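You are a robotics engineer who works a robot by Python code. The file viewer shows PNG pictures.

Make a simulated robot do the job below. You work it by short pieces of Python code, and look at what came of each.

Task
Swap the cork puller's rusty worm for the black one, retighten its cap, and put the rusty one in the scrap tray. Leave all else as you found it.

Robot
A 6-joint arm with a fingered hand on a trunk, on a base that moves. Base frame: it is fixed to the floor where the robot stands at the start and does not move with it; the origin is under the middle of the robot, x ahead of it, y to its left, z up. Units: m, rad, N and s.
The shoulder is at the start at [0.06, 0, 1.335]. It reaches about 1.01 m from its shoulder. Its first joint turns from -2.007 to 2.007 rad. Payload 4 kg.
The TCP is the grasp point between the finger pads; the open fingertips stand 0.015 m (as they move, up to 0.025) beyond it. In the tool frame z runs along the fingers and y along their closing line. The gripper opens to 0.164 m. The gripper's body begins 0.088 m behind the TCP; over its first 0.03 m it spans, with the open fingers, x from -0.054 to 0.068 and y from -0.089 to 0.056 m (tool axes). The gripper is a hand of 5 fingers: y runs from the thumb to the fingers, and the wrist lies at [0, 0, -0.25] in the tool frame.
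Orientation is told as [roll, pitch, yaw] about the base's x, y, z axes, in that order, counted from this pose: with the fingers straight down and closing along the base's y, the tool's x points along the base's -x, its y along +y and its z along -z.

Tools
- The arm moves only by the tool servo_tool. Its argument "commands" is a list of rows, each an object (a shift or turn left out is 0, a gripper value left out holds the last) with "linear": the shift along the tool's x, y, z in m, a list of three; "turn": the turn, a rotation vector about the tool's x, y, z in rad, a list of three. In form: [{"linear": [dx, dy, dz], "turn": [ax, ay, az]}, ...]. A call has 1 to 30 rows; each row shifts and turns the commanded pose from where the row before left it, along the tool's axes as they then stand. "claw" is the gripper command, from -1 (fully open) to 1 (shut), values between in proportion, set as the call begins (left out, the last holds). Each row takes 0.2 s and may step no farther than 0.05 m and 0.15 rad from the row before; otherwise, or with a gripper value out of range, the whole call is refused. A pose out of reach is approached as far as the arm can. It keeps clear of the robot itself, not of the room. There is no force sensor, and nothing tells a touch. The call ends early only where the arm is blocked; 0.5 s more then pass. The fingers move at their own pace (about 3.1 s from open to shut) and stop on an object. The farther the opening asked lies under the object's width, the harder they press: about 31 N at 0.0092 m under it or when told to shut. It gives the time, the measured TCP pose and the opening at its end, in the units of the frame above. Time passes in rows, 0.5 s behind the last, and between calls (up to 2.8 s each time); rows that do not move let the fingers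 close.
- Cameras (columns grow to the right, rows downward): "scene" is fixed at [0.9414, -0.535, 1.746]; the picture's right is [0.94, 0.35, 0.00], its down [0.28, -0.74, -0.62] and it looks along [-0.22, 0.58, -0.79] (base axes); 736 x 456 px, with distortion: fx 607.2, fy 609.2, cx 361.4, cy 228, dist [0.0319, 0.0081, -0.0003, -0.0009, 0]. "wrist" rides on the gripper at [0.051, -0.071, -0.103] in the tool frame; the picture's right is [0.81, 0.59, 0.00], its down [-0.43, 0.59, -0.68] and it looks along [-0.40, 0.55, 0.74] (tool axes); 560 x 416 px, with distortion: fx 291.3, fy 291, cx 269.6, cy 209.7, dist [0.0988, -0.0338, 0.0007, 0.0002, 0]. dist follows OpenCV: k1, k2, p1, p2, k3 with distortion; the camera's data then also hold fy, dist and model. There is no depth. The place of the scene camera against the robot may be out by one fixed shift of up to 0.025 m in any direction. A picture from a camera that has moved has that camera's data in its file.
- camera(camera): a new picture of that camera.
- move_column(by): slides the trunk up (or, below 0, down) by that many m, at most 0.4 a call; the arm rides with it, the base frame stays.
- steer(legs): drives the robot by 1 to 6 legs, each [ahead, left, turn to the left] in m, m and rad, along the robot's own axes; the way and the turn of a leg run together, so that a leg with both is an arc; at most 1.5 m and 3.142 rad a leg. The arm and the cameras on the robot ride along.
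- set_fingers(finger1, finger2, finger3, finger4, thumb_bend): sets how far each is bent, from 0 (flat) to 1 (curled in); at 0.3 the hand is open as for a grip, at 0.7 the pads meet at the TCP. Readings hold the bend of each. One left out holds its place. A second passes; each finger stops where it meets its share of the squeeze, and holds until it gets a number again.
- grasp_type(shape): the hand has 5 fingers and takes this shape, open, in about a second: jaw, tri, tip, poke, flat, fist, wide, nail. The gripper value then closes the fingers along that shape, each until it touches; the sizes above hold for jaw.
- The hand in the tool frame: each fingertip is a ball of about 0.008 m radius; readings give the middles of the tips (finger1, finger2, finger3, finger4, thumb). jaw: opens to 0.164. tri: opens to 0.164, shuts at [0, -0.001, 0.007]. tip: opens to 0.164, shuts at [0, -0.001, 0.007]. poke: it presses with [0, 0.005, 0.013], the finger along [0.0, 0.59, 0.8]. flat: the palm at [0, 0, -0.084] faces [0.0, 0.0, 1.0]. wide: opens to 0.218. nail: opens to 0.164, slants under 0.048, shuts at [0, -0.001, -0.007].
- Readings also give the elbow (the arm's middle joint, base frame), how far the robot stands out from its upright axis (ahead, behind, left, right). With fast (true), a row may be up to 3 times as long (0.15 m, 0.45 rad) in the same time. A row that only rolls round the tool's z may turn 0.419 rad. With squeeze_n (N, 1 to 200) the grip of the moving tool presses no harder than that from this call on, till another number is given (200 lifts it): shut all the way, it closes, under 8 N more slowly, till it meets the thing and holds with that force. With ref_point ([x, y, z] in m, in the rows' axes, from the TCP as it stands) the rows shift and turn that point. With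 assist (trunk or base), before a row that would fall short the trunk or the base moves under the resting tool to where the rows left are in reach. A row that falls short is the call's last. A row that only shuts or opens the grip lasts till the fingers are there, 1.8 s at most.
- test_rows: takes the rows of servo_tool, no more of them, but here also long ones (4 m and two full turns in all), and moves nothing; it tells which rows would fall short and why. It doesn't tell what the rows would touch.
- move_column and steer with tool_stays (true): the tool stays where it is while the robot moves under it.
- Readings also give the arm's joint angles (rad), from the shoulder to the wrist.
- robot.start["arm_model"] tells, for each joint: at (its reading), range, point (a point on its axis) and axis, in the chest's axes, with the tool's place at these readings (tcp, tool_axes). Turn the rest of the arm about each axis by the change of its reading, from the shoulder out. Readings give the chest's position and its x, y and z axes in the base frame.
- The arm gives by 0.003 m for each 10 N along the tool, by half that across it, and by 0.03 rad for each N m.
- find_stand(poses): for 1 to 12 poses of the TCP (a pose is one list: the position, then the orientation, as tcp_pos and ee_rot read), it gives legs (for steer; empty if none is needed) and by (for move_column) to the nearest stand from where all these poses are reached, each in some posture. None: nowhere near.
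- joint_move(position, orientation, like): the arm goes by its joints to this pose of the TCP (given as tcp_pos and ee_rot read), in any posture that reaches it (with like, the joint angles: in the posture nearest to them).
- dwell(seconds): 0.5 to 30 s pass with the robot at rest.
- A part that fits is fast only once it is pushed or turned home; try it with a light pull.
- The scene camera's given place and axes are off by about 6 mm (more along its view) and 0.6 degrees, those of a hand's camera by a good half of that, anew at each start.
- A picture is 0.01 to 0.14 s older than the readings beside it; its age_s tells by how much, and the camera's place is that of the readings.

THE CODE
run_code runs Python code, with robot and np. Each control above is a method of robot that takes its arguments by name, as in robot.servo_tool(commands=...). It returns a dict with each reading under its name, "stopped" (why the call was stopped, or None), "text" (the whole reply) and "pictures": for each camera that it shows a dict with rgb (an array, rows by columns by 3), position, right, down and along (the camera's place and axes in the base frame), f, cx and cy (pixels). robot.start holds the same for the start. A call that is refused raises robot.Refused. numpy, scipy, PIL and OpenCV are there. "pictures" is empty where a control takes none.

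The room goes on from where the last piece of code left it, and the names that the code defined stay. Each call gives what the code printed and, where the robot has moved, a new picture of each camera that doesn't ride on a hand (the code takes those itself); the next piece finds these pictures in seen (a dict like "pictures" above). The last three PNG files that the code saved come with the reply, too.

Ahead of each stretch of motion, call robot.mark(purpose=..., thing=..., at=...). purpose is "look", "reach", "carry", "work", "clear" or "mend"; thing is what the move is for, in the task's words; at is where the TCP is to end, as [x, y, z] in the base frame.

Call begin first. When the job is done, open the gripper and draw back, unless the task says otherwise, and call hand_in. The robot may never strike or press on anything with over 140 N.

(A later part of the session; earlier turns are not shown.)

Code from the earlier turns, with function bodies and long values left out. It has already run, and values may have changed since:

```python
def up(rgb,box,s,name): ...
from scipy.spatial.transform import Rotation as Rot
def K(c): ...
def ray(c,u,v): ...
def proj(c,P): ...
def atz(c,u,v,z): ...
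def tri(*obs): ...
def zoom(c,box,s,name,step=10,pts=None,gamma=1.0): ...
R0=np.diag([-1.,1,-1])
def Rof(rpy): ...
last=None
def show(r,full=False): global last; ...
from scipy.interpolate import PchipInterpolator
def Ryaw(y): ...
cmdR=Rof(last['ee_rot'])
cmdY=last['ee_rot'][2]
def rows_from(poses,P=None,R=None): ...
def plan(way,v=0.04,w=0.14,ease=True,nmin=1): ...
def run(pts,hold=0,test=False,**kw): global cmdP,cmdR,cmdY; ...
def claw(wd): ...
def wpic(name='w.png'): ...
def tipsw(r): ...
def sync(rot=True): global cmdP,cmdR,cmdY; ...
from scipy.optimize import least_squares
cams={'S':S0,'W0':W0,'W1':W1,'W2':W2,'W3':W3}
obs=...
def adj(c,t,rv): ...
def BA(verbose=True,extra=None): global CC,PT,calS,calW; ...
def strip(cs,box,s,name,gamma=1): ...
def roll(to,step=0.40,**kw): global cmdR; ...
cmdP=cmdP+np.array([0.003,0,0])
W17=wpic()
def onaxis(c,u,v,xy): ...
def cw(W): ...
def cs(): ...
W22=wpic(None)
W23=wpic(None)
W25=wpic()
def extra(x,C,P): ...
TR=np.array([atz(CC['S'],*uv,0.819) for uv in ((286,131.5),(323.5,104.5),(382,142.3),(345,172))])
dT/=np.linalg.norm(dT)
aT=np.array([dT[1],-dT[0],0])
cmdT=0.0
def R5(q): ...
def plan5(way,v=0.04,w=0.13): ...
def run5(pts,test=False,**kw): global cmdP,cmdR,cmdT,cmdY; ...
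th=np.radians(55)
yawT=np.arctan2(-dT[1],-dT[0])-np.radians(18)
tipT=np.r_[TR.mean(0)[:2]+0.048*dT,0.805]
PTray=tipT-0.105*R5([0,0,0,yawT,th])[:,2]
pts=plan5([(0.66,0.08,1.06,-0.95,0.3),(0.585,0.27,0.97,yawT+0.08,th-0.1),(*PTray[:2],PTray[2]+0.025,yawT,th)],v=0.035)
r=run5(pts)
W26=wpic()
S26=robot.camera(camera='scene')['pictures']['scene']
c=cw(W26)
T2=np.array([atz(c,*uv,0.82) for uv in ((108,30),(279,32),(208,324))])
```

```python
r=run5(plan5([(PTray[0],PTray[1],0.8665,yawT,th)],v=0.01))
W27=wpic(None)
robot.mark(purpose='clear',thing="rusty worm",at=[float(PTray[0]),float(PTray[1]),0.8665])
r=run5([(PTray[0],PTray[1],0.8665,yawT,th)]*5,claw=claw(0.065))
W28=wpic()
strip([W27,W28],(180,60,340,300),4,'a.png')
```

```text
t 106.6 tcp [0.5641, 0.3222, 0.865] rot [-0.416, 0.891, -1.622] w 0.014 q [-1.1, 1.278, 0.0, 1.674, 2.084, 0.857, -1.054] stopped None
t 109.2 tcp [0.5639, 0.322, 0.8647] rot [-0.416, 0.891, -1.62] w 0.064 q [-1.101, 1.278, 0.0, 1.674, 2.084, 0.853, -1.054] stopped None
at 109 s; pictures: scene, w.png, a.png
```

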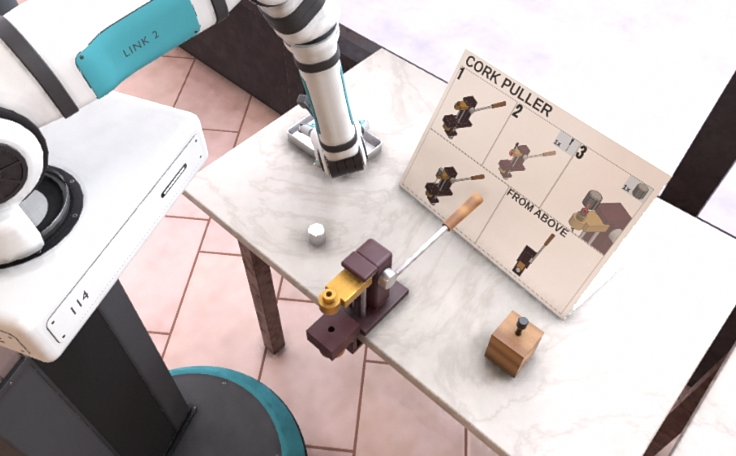

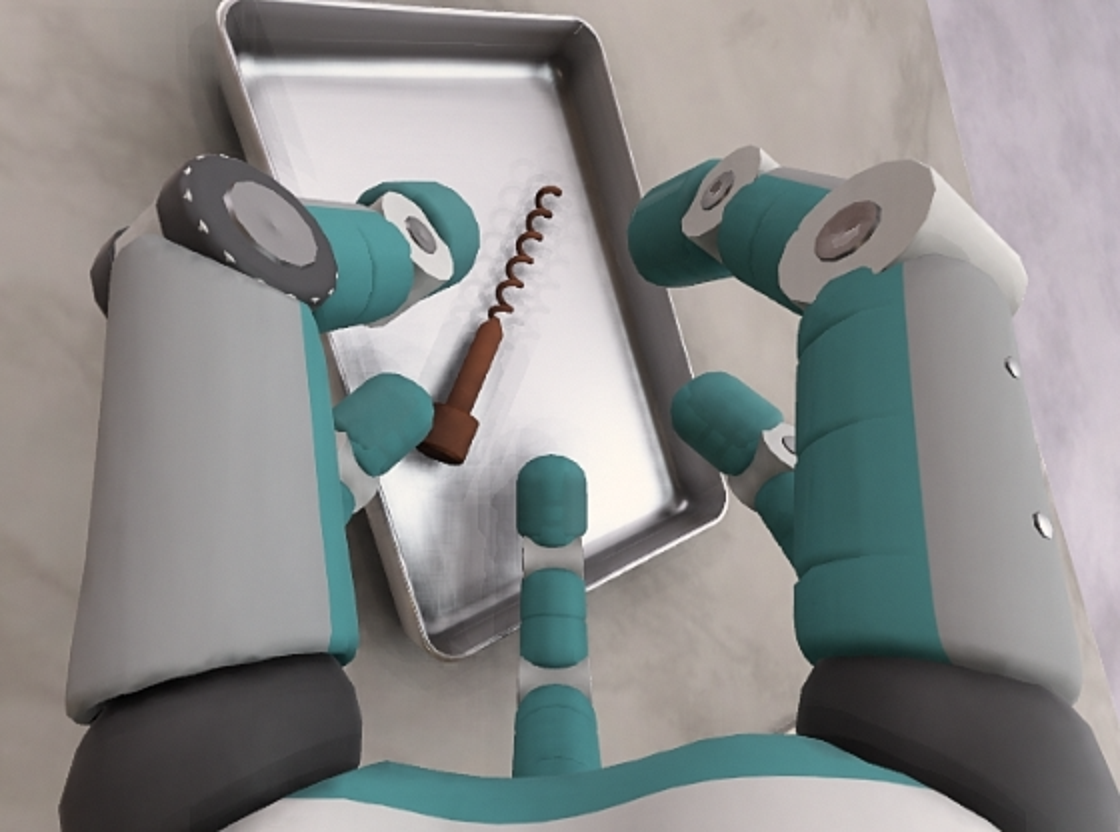

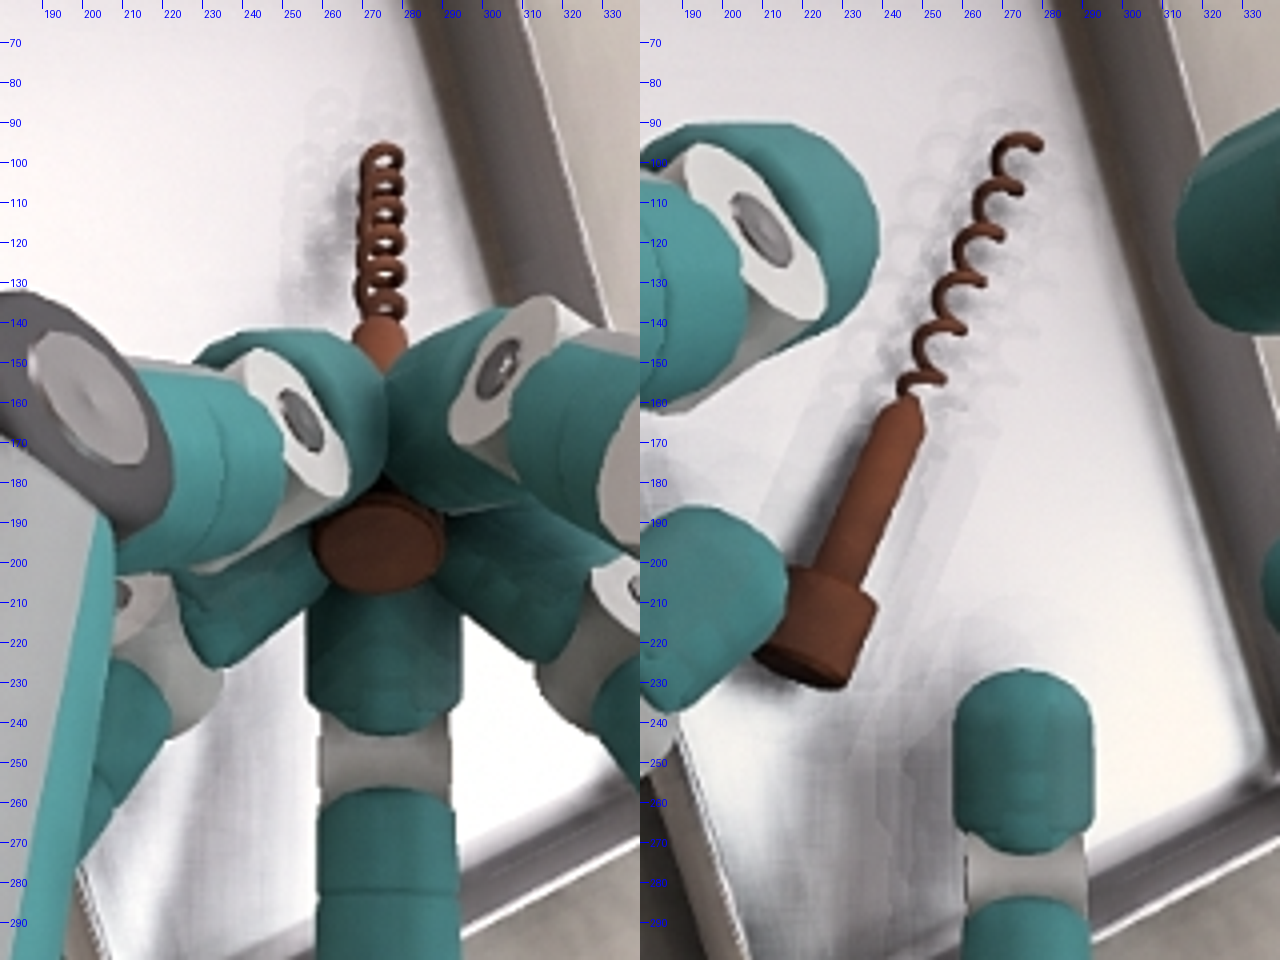

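```python
print('handle start',tri((cs(),446.5,227.5),(cw(W17),494,234)))
hs=tri((cs(),446.5,227.5),(cw(W17),494,234))[0]
n=np.array([0.928,-0.372,0])
for uv in ((396,273),(446.5,227.5),(479,196)):
    o,d=ray(cs(),*uv); print(o+d*((hs-o)@n)/(d@n))
pts=plan5([(0.575,0.29,0.945,yawT+0.05,th-0.08),(0.66,0.11,1.06,-0.95,0.35),(0.80,-0.03,1.07,-0.62,0.03),(0.96,-0.025,1.03,-0.6,0),(1.0125,-0.0072,0.955,-0.6,0)],v=0.04)
run5(pts,test=True)
for q in pts: print(q,'wrist',q[:3]-0.25*R5(q)[:,2])
```

```text
handle start (array([0.8551, 0.1118, 0.9309]), [0.0003551170555241607, 0.00035511705552413884])
[ 0.8058 -0.0112  0.9388]
[0.8551 0.1118 0.9303]
[0.8898 0.1985 0.932 ]
21 every row is in reach
fingertips at the last pose, as now bent (base frame): [[0.973, 0.003, 0.948], [1.01, 0.031, 0.949], [1.048, 0.005, 0.948], [1.035, -0.041, 0.948], [0.989, -0.042, 0.948]]
[ 0.5653  0.3168  0.8854 -1.412   0.9479] wrist [0.6567 0.1354 1.0312]
[ 0.5701  0.303   0.9219 -1.3905  0.9137] wrist [0.6592 0.1263 1.0746]
[ 0.5777  0.2827  0.9546 -1.3549  0.8603] wrist [0.663  0.1135 1.1176]
[ 0.588   0.2564  0.982  -1.2998  0.7835] wrist [0.6674 0.0989 1.1591]
[ 0.5999  0.2274  1.0057 -1.233   0.6948] wrist [0.672  0.0845 1.1977]
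[ 0.6135  0.1967  1.0261 -1.1593  0.6002] wrist [0.677  0.0706 1.2324]
[ 0.6289  0.1647  1.043  -1.0815  0.5034] wrist [0.6831 0.057  1.262 ]
[ 0.6466  0.1318  1.0554 -1.0019  0.4084] wrist [0.6912 0.0432 1.2849]
[ 0.6672  0.0989  1.0612 -0.9242  0.3226] wrist [0.7029 0.0281 1.2983]
[ 0.6888  0.0661  1.0642 -0.849   0.2473] wrist [0.7163 0.0115 1.3066]
[ 0.7117  0.0342  1.0664 -0.7763  0.178 ] wrist [ 0.7316 -0.0053  1.3125]
[ 0.7373  0.0044  1.0682 -0.7077  0.1142] wrist [ 0.7501 -0.021   1.3166]
[ 0.7678 -0.0202  1.0695 -0.6487  0.0592] wrist [ 0.7745 -0.0334  1.3191]
[ 0.8053 -0.03    1.0699 -0.6186  0.028 ] wrist [ 0.8085 -0.0362  1.3198]
[ 0.8444 -0.0296  1.0659 -0.6108  0.0165] wrist [ 0.8463 -0.0332  1.3159]
[ 0.8829 -0.0286  1.058  -0.6054  0.0084] wrist [ 0.8839 -0.0305  1.308 ]
[ 0.9207 -0.0273  1.0469 -0.6018  0.0027] wrist [ 0.921  -0.0279  1.2969]
[ 0.9569 -0.0252  1.0317 -0.6     0.    ] wrist [ 0.9569 -0.0253  1.2817]
[ 0.9853 -0.0198  1.0057 -0.6     0.    ] wrist [ 0.9853 -0.0198  1.2557]
[ 1.0047 -0.0116  0.9725 -0.6     0.    ] wrist [ 1.0047 -0.0116  1.2225]
[ 1.0125 -0.0072  0.955  -0.6     0.    ] wrist [ 1.0125 -0.0072  1.205 ]
at 109 s; pictures: scene
```

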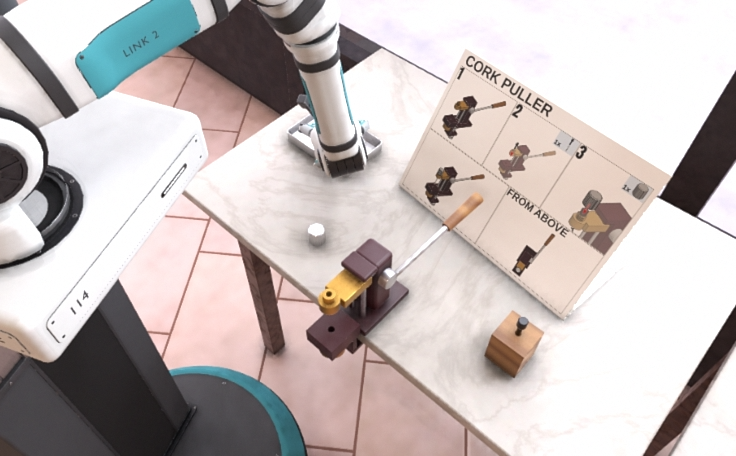

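```python
pts=plan5([(0.58,0.29,0.935,yawT+0.05,th-0.08),(0.68,0.15,1.02,-0.98,0.42),(0.85,0.04,1.025,-0.63,0.04),(0.98,0.0,0.99,-0.6,0),(1.0125,-0.0072,0.952,-0.6,0)],v=0.04)
robot.mark(purpose='reach',thing="black worm",at=[1.012,-0.007,0.952])
r=run5(pts,claw=claw(0.042))
W29=wpic()
zoom(W29,(215,40,335,200),7,'a.png',gamma=0.7)
print(r['text'])
```

```text
t 113.3 tcp [1.0106, -0.0082, 0.9512] rot [-0.004, -0.005, -0.606] w 0.0426 q [-0.442, 1.042, 0.0, 1.372, -0.005, 0.726, -0.517] stopped None
time: 113.3
tcp_pos: [1.0106, -0.0082, 0.9512]
ee_rot: [-0.004, -0.005, -0.606]
gripper_width: 0.0426
shape: jaw
bend: [0.6, 0.6, 0.6, 0.6, 0.6]
fingertips: [[0.0274, -0.0093, 0.0062], [0.0161, 0.0231, 0.0067], [-0.0164, 0.0234, 0.0057], [-0.0278, -0.0087, 0.006], [-0.0001, -0.0286, 0.0061]]
joint angles: [-0.442, 1.042, 0.0, 1.372, -0.005, 0.726, -0.517]
elbow: [0.7395, -0.1392, 1.4812]
joints allow a turn about the tool's z of: [3.491, -2.443]
trunk travel left (down, up): [-0.863, 0.127]
robot x, y, heading: [0.3841, -0.2744, 0.004]
stands out: [0.695, 0.328, 0.338, 0.308]
chest position: [0.3878, -0.2759, 1.336]
chest axes: [[1.0, 0.0031, -0.002], [-0.0031, 1.0, -0.002], [0.002, 0.002, 1.0]]
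at 113 s; pictures: scene, w.png, a.png
```

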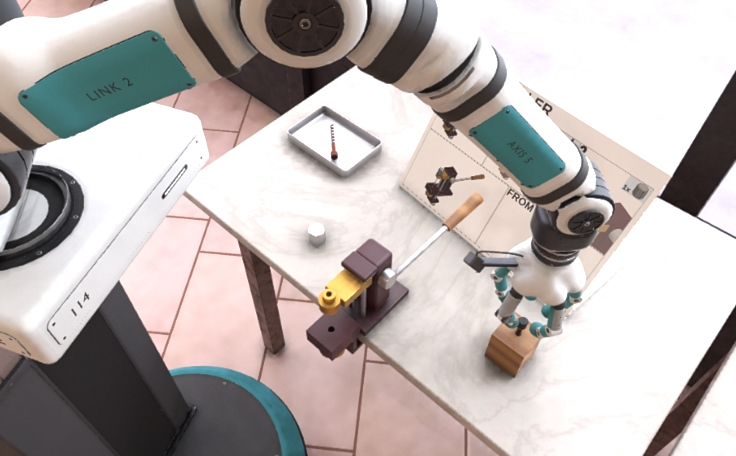

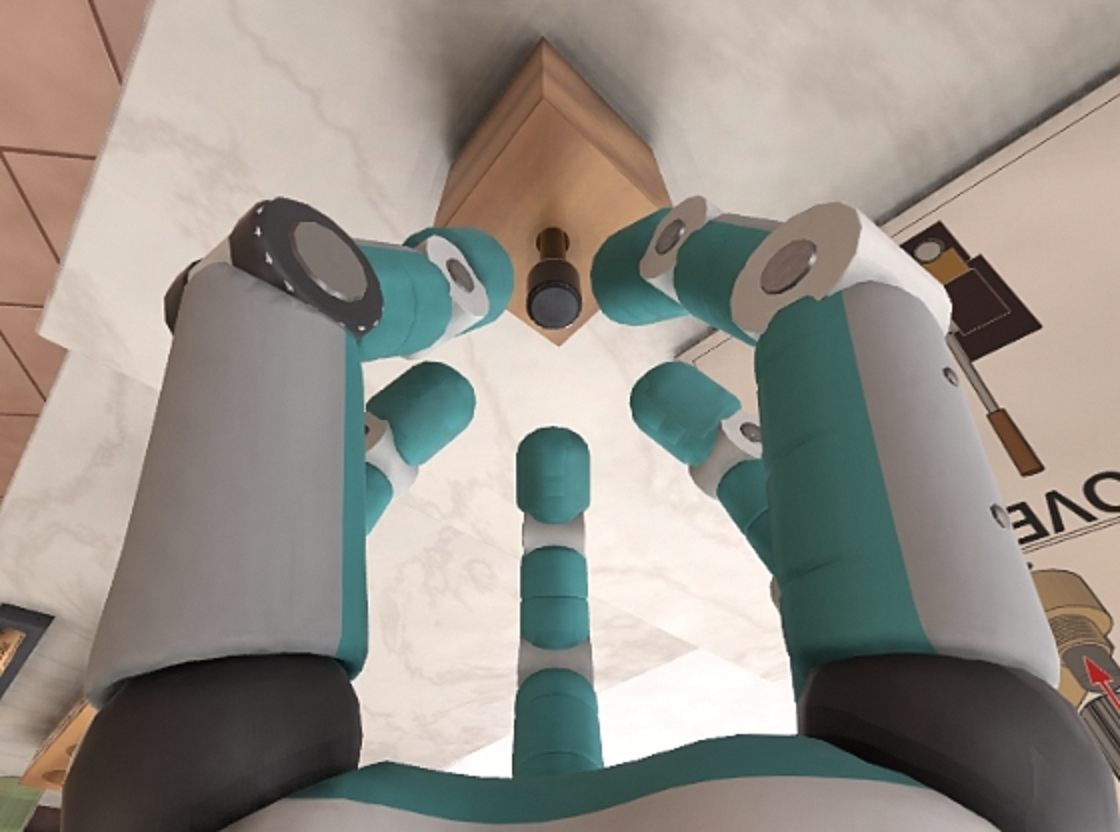

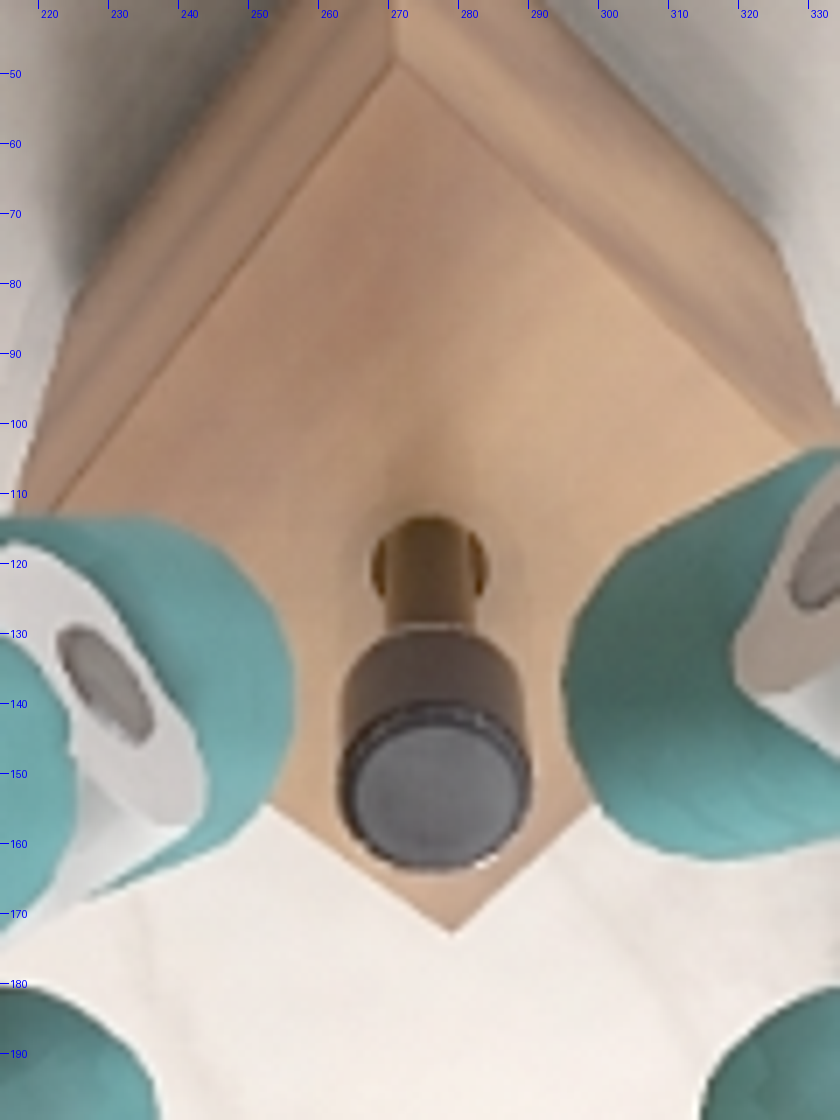

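```python
cams['W29']=W29
obs['black'].append(('W29',276.8,153.0,.3)); obs['blkhole'].append(('W29',275.8,120.7,.5)); obs['blkTL'].append(('W29',271,48,.6)); obs['blkBL'].append(('W29',271.5,17.8,.7))
BA(verbose=False,extra=extra)
for k in('black','blkhole','blkTL','blkBL','bore','cap'): print(k,PT[k])
def intool(W,u,v,zt):
    """point on the pixel's ray at tool-frame depth zt, in the tool frame (fixed hand-eye fit)"""
    c=cw(W); R=Rof(W['rot']); o,d=ray(c,u,v); o=R.T@(o-W['tcp']); d=R.T@d
    return o+d*(zt-o[2])/d[2]
print(intool(W29,276.8,153,0.9512-PT['black'][2]), Rof(W29['rot'])@intool(W29,276.8,153,0.9512-PT['black'][2]))
print('rusty in grip',intool(W23,274.1,195.6,-0.001),intool(W22,275.2,192.7,0.001))
print(CC['W29']['position']-cw(W29)['position'])
```

```text
black [ 1.0116 -0.0074  0.9118]
blkhole [ 1.0117 -0.0074  0.8723]
blkTL [ 0.973  -0.0244  0.8722]
blkBL [ 0.9729 -0.0242  0.7986]
bore [ 0.7215 -0.0864  0.9435]
cap [ 0.7215 -0.0863  0.962 ]
[-0.      0.0014  0.0394] [ 0.0009  0.0009 -0.0395]
rusty in grip [ 0.0007 -0.0025 -0.001 ] [ 0.0022 -0.0017  0.001 ]
[ 0.0001 -0.     -0.    ]
at 113 s; pictures: none, as the robot has not moved
```

```python
robot.mark(purpose='reach',thing="black worm",at=[1.0116,-0.0074,0.9113])
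r=run(plan([(1.0132,-0.0066,0.9121,-0.6)],v=0.014),claw=claw(0.034))
W30=wpic(None)
strip([W22,W30],(225,100,325,260),6,'a.png',gamma=0.7)
```

```text
t 114.6 tcp [1.0132, -0.0095, 0.9115] rot [-0.002, -0.006, -0.606] w 0.0335 q [-0.443, 1.133, 0.0, 1.316, -0.007, 0.688, -0.515] stopped None
at 115 s; pictures: scene, a.png
```

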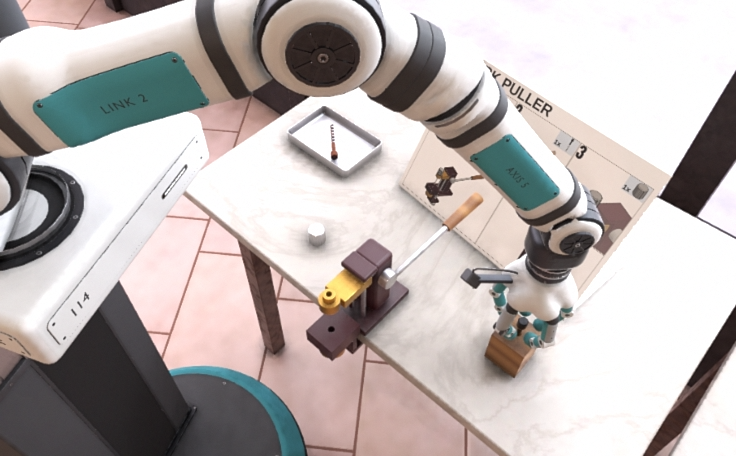

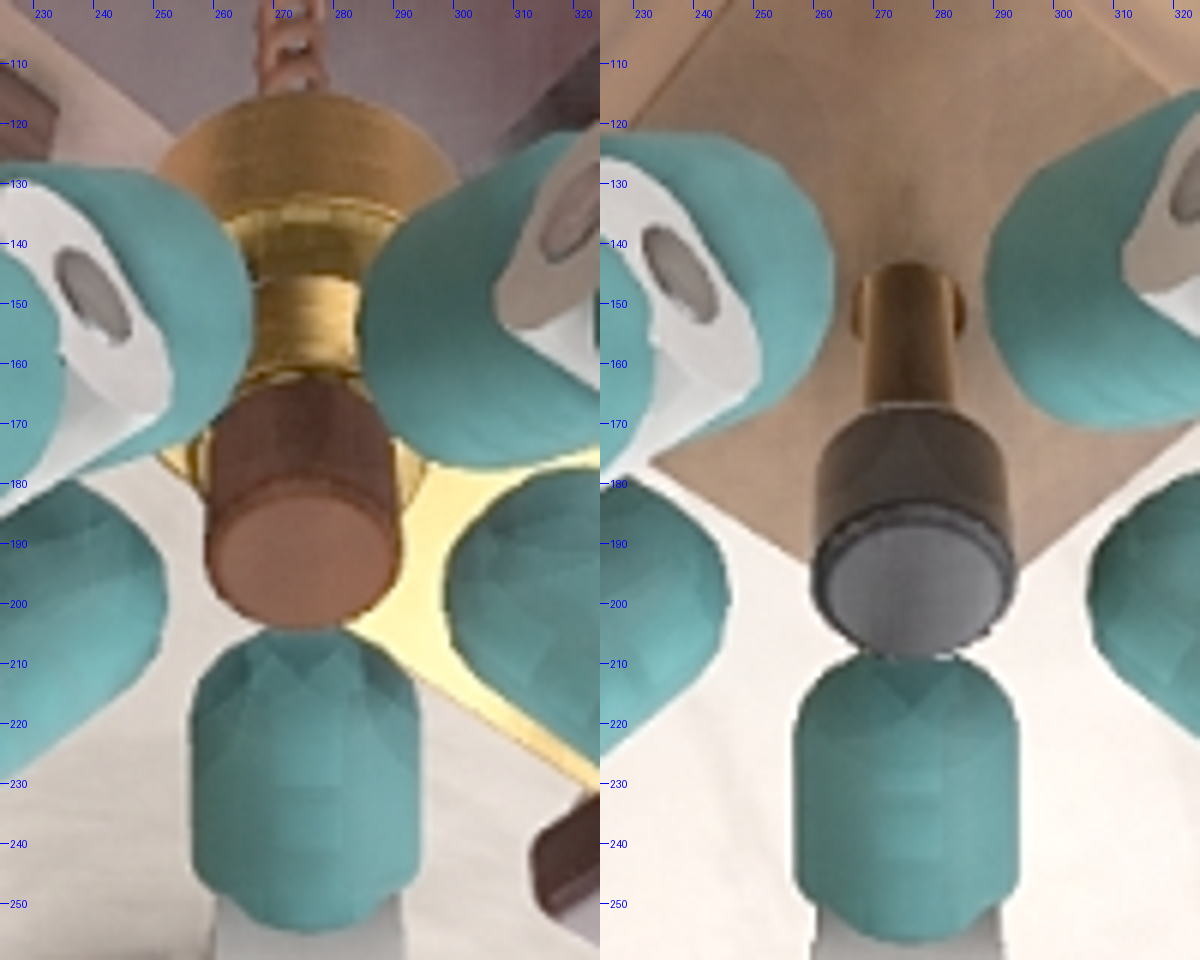

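```python
r=run([(1.0130,-0.0059,0.9121,-0.6)],hold=3,claw=1.0,squeeze_n=15)
print(r['fingertips'])
W31=wpic(None)
assert 0.009<r['gripper_width']<0.019
robot.mark(purpose='carry',thing="black worm",at=[1.0116,-0.0074,1.0])
r=run(plan([(1.0130,-0.0059,1.0,-0.6)],v=0.012))
W32=wpic()
S32=robot.camera(camera='scene')['pictures']['scene']
strip([W31,W32],(235,60,315,220),7,'a.png',gamma=0.7)
zoom(S32,(480,250,570,385),8,'b.png')
```

```text
t 116.5 tcp [1.0129, -0.009, 0.9114] rot [-0.004, -0.006, -0.606] w 0.0085 q [-0.445, 1.134, 0.0, 1.314, -0.009, 0.689, -0.511] stopped None
[[0.0122, -0.005, 0.0059], [0.0078, 0.0119, 0.0071], [-0.008, 0.0114, 0.0063], [-0.0118, -0.0035, 0.0055], [0.0009, -0.012, 0.0072]]
Traceback (most recent call last):
  File "code50", line 5, in <module>
    assert 0.009<r['gripper_width']<0.019
           ^^^^^^^^^^^^^^^^^^^^^^^^^^^^^^
AssertionError
at 117 s; pictures: scene
```

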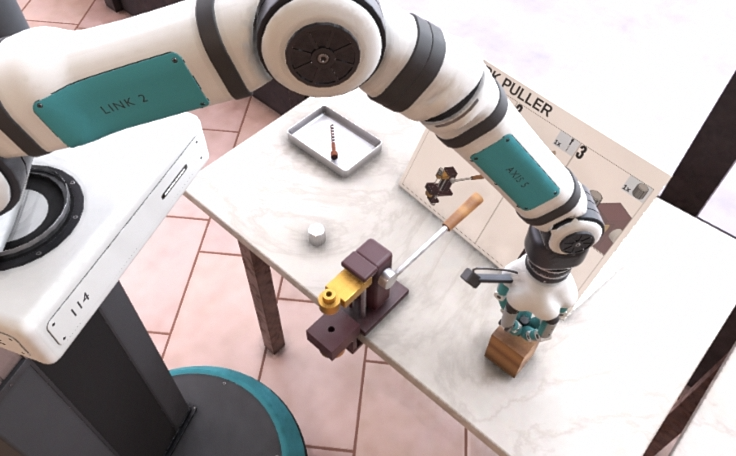

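```python
W31b=wpic(None)
strip([W23,W31,W31b],(240,110,310,240),6,'a.png',gamma=0.7)
print(last['text'])
```

```text
time: 116.5
tcp_pos: [1.0129, -0.009, 0.9114]
ee_rot: [-0.004, -0.006, -0.606]
gripper_width: 0.0085
shape: jaw
bend: [0.68, 0.67, 0.67, 0.68, 0.68]
fingertips: [[0.0122, -0.005, 0.0059], [0.0078, 0.0119, 0.0071], [-0.008, 0.0114, 0.0063], [-0.0118, -0.0035, 0.0055], [0.0009, -0.012, 0.0072]]
joint angles: [-0.445, 1.134, 0.0, 1.314, -0.009, 0.689, -0.511]
elbow: [0.7468, -0.1339, 1.4505]
joints allow a turn about the tool's z of: [3.491, -2.443]
trunk travel left (down, up): [-0.863, 0.127]
robot x, y, heading: [0.3841, -0.2745, 0.004]
stands out: [0.687, 0.328, 0.328, 0.308]
chest position: [0.3878, -0.2762, 1.336]
chest axes: [[1.0, 0.003, -0.002], [-0.003, 1.0, -0.0018], [0.002, 0.0018, 1.0]]
at 117 s; pictures: a.png
```

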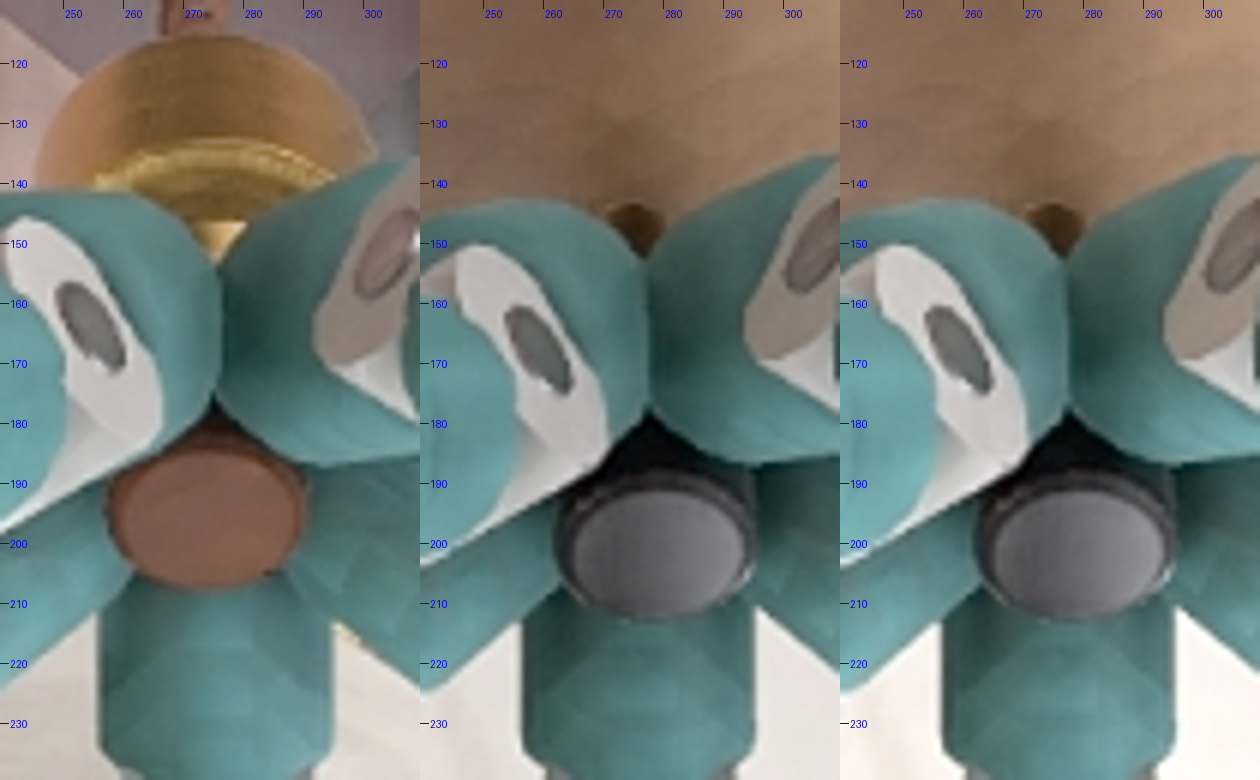

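```python
robot.mark(purpose='carry',thing="black worm",at=[1.0125,-0.008,1.0])
r=run(plan([(1.0130,-0.0059,1.002,-0.6)],v=0.012))
W32=wpic()
S32=robot.camera(camera='scene')['pictures']['scene']
strip([W25,W32],(245,60,305,220),7,'a.png',gamma=0.7)
zoom(S32,(480,250,570,385),8,'b.png')
```

```text
t 118.7 tcp [1.0142, -0.006, 1.0029] rot [-0.002, -0.006, -0.606] w 0.0085 q [-0.443, 0.948, 0.0, 1.4, -0.005, 0.791, -0.515] stopped None
at 119 s; pictures: scene, w.png, a.png, b.png
```

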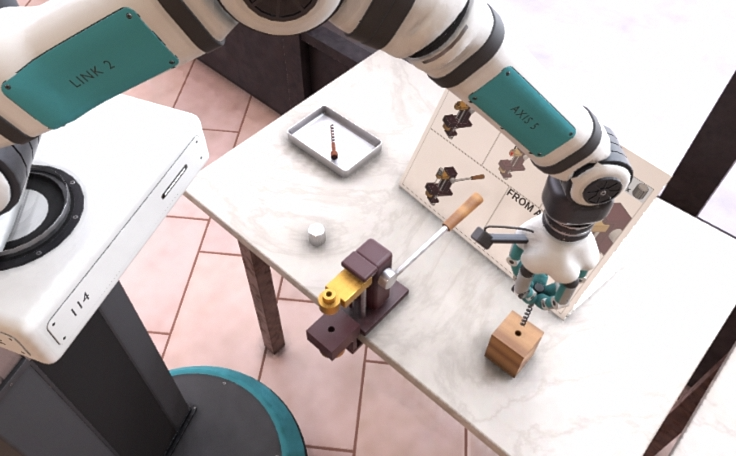

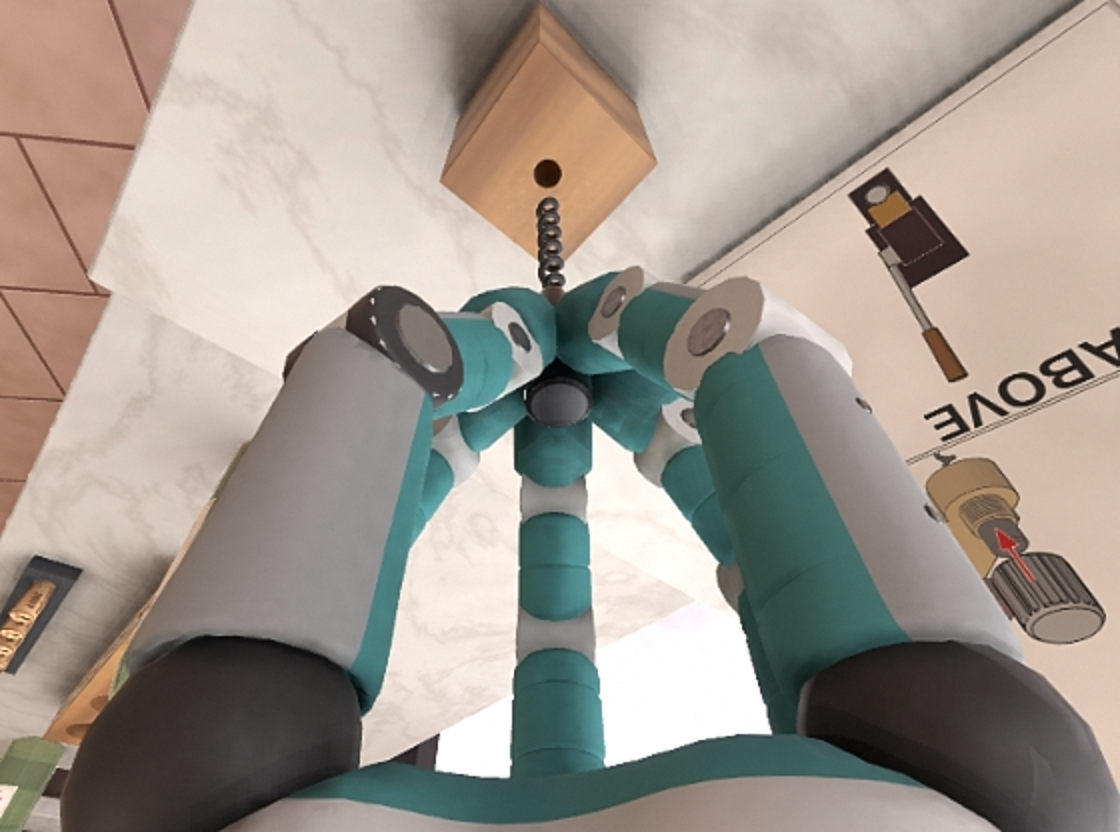

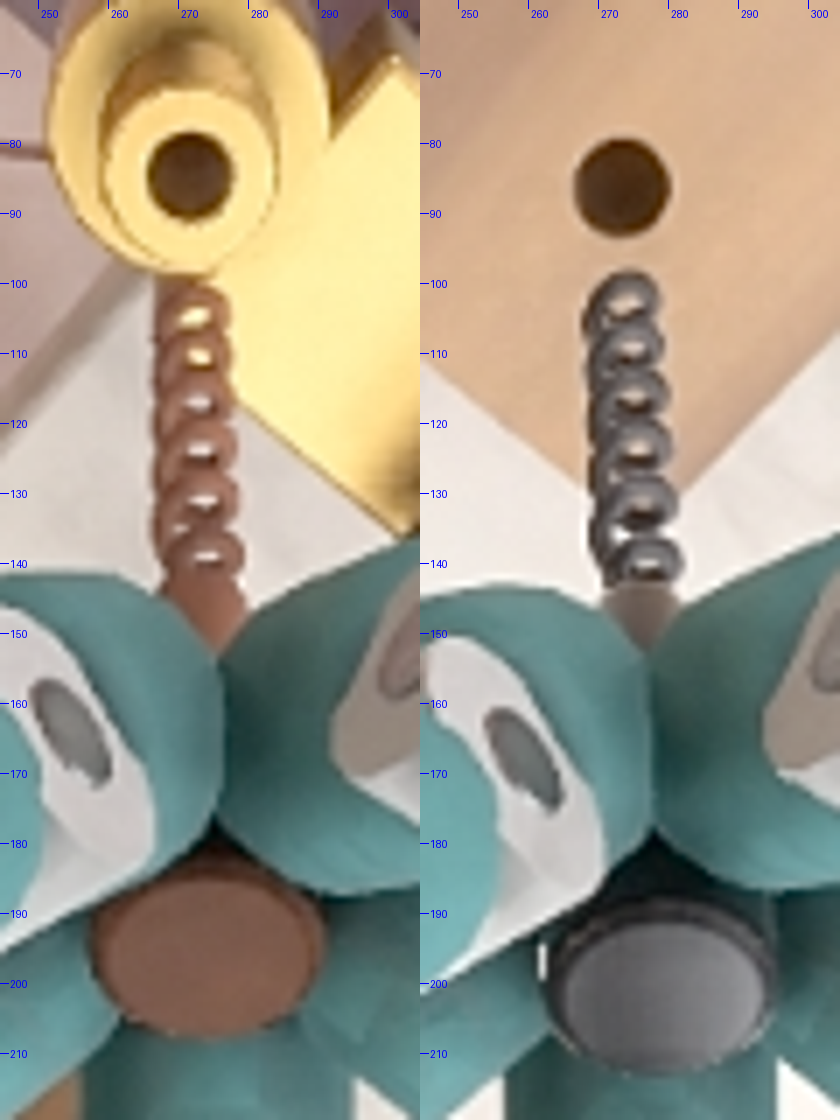

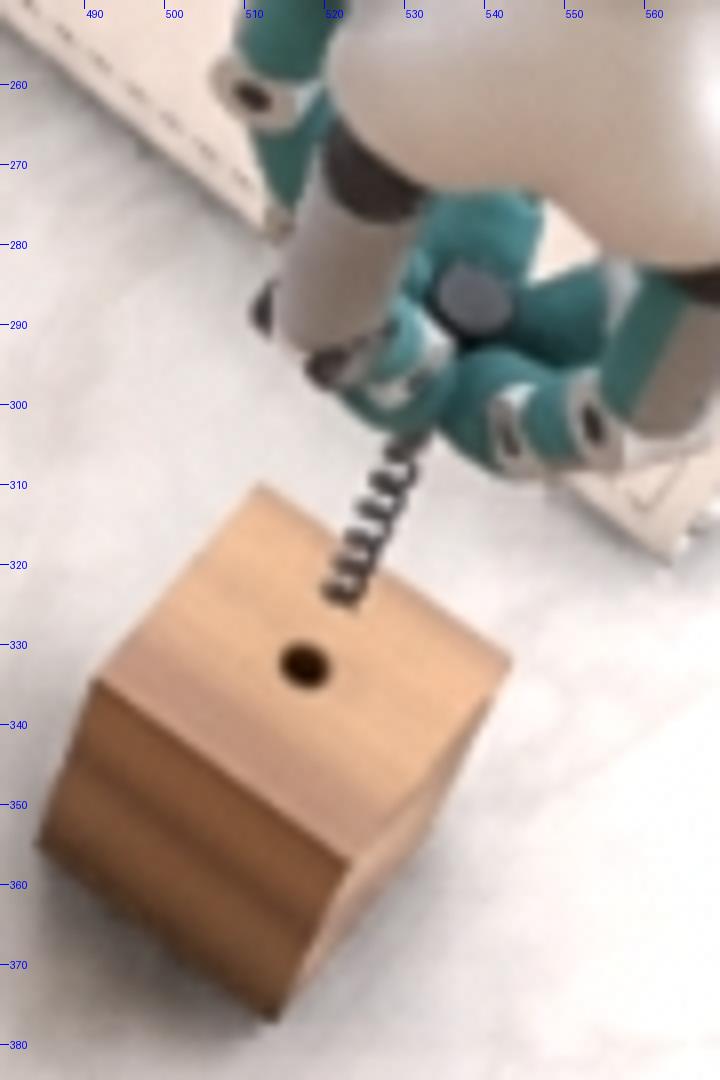

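```python
robot.mark(purpose='carry',thing="black worm",at=[0.7215,-0.0864,1.06])
r=run(plan([(0.96,-0.03,1.05,-0.6),(0.83,-0.075,1.078,-0.6),(0.745,-0.0865,1.074,-0.6),(0.7222,-0.0868,1.060,-0.6)],v=0.035))
W33=wpic()
S33=robot.camera(camera='scene')['pictures']['scene']
zoom(W33,(250,70,295,155),14,'a.png',gamma=0.8,step=5)
zoom(S33,(313,258,345,308),20,'b.png',step=5)
```

```text
t 121.4 tcp [0.7202, -0.0888, 1.0601] rot [0.001, -0.008, -0.605] w 0.0085 q [-0.604, 0.271, 0.0, 2.456, -0.014, 0.412, -0.346] stopped None
at 121 s; pictures: scene, w.png, a.png, b.png
```

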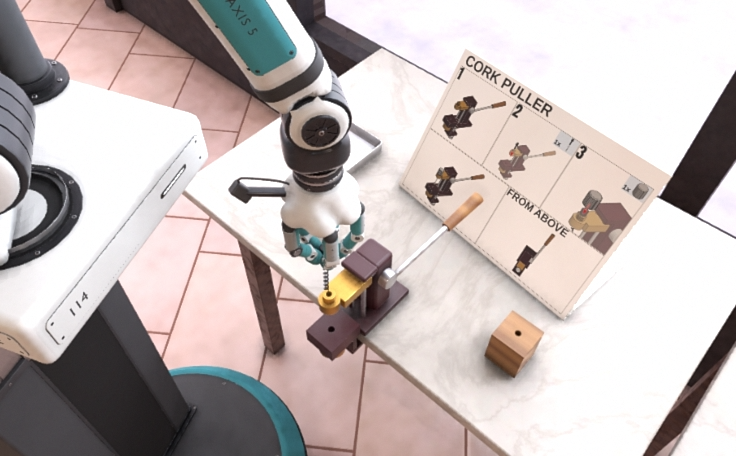

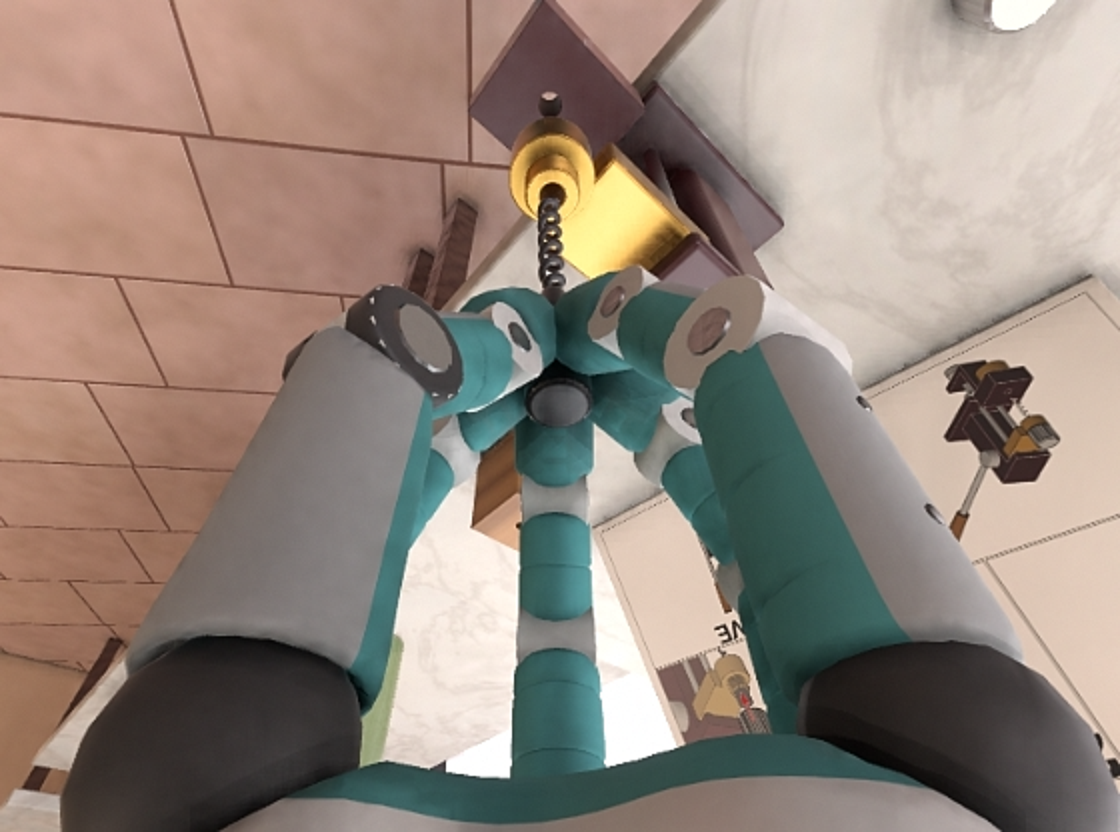

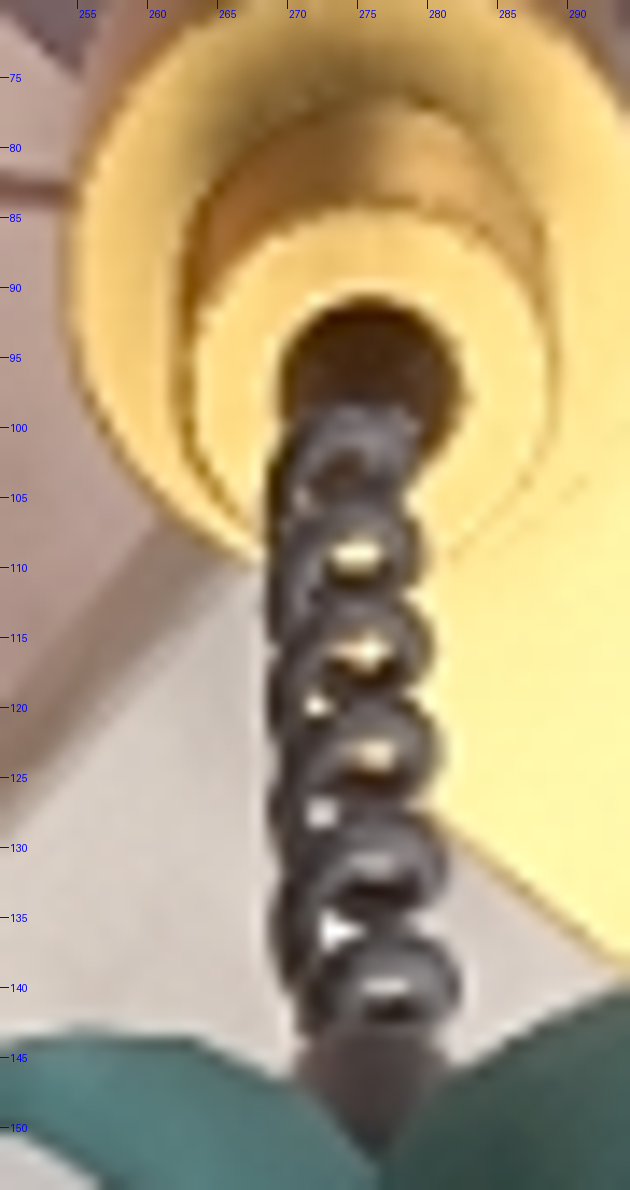

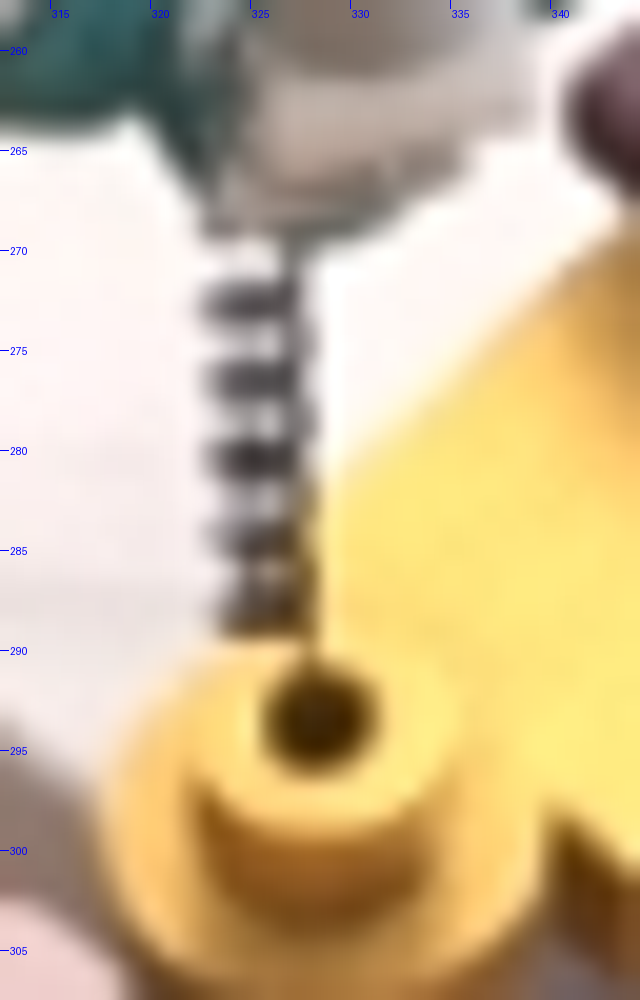

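```python
def fixpose(W,pts):
    """shift (and slightly tilt) the wrist camera so that known points project where they are seen"""
    c0=cw(W)
    def mk(e):
        c=dict(c0); T=W['tcp']; Rn=Rot.from_rotvec(e[3:]).as_matrix()
        c['position']=T+e[:3]+Rn@(c0['position']-T)
        for a in('right','down','along'): c[a]=Rn@c0[a]
        return c
    def res(e): 
        c=mk(e); return np.r_[e[:3]/0.0008,e[3:]/0.003,np.ravel([(proj(c,PT[n])-uv)/s for n,uv,s in pts])]
    s=least_squares(res,np.zeros(6),x_scale=.001); print('pose fix',s.x,'cost',round(s.cost,2))
    return mk(s.x)
def plane(c,uvs):
    o=c['position']; D=np.array([ray(c,*uv)[1] for uv in uvs]); n=np.linalg.svd(D)[2][-1]; return n,n@o
def axis_at(p1,p2,z):
    A=np.array([p1[0][:2],p2[0][:2]]); b=np.array([p1[1]-p1[0][2]*z,p2[1]-p2[0][2]*z]); return np.linalg.solve(A,b)
c=fixpose(W33,[('bore',(275.8,97.0),.15),('hole',(274.7,51.3),.6),('plateR',(235,53.5),.8)])
p1=plane(c,[(273.6,103),(274.7,123),(275.6,140),(278.7,201.3)]); p2=plane(cs(),[(325.1,272.5),(325.4,280.5),(325.8,288)])
for z in (0.955,0.98,1.0,1.06): print(z,1000*(axis_at(p1,p2,z)-PT['bore'][:2]))
xy=axis_at(p1,p2,0.955); print('tip z',onaxis(c,273.6,103,xy),onaxis(cs(),325.9,289.5,xy))
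print('head',1000*(atz(c,278.7,201.3,1.0601+0.001)[:2]-PT['bore'][:2]))
```

```text
pose fix [ 0.0002  0.0004  0.0002 -0.0003 -0.0023  0.0006] cost 2.73
0.955 [-2.4082 -2.7849]
0.98 [-2.1909 -2.228 ]
1.0 [-2.017  -1.7825]
1.06 [-1.4955 -0.4459]
tip z (np.float64(0.9614), np.float64(0.1)) (np.float64(0.9574), np.float64(0.08))
head [0.1339 0.2364]
at 121 s; pictures: none, as the robot has not moved
```

```python
TILT=np.array([0.022,-0.012,0.0])
def Ryaw(y): return Rot.from_rotvec(TILT).as_matrix()@Rot.from_euler('z',y).as_matrix()@R0
tgt=cmdP+np.array([0.0011,0.0005,-0.006])
r=run([(*tgt,-0.6)],hold=1)
W34=wpic(None)
S34=robot.camera(camera='scene')['pictures']['scene']
zoom(W34,(250,70,295,155),14,'a.png',gamma=0.8,step=5)
zoom(S34,(313,258,345,308),20,'b.png',step=5)
```

```text
t 122.1 tcp [0.7211, -0.0881, 1.0529] rot [0.021, -0.001, -0.606] w 0.0085 q [-0.595, 0.286, 0.0, 2.464, 0.021, 0.368, -0.386] stopped None
at 122 s; pictures: scene, a.png, b.png
```

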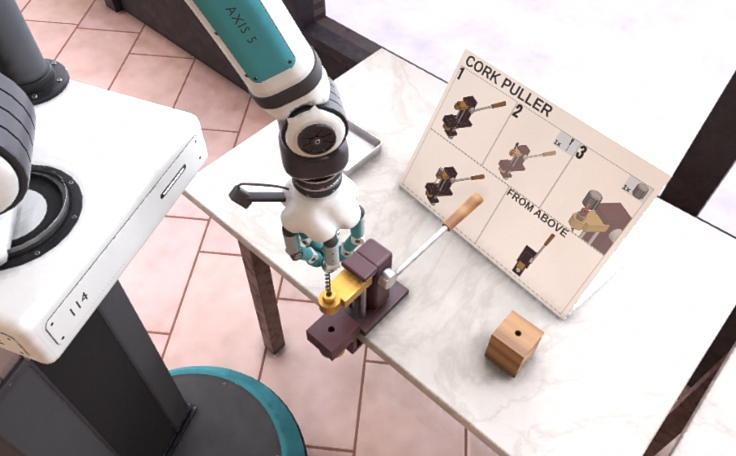

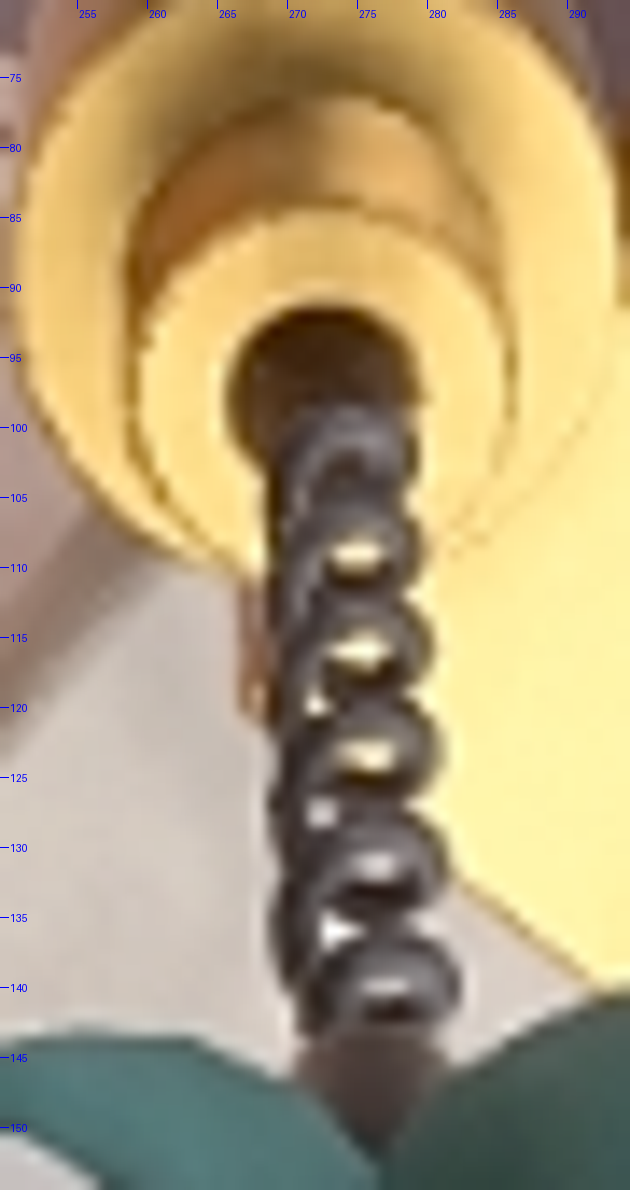

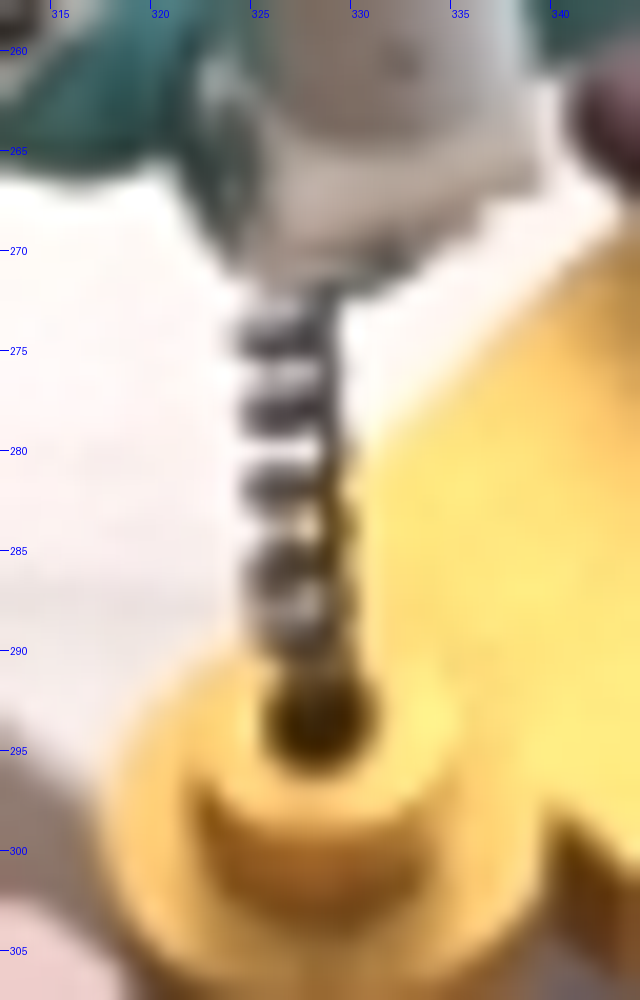

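```python
c=fixpose(W34,[('bore',(272.4,97.7),.15)])
p1=plane(c,[(273.6,103),(274.7,123),(275.6,140),(278.7,201.3)]); p2=plane(cs(),[(326.8,274.5),(327.1,278),(327.3,282),(327.55,286)])
for z in (0.95,0.98,1.0,1.055): print(z,1000*(axis_at(p1,p2,z)-PT['bore'][:2]))
xy=axis_at(p1,p2,0.95); print('tip z',onaxis(c,273.6,103,xy),onaxis(cs(),327.8,291,xy))
print(proj(cs(),[[*PT['bore'][:2],z] for z in (0.9435,0.95,0.96,0.98)]))
```

```text
pose fix [-0.0003 -0.     -0.0001 -0.      0.0005  0.    ] cost 0.11
0.95 [-0.7396  0.4735]
0.98 [-0.6091  0.5383]
1.0 [-0.5221  0.5814]
1.055 [-0.283   0.7001]
tip z (np.float64(0.9535), np.float64(0.06)) (np.float64(0.9494), np.float64(0.08))
[[328.3572 293.4513]
 [328.1933 291.1639]
 [327.9374 287.5951]
 [327.412  280.2714]]
at 122 s; pictures: none, as the robot has not moved
```

```python
tgt=cmdP+np.array([0.0007,-0.0005,-0.004])
r=run([(*tgt,-0.6)],hold=1)
W35=wpic(None)
S35=robot.camera(camera='scene')['pictures']['scene']
zoom(W35,(250,70,295,155),14,'a.png',gamma=0.8,step=5)
zoom(S35,(313,258,345,308),20,'b.png',step=5)
```

```text
t 122.6 tcp [0.7217, -0.0876, 1.0499] rot [0.021, -0.001, -0.606] w 0.0085 q [-0.593, 0.302, 0.0, 2.459, 0.023, 0.36, -0.389] stopped None
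at 123 s; pictures: scene, a.png, b.png
```

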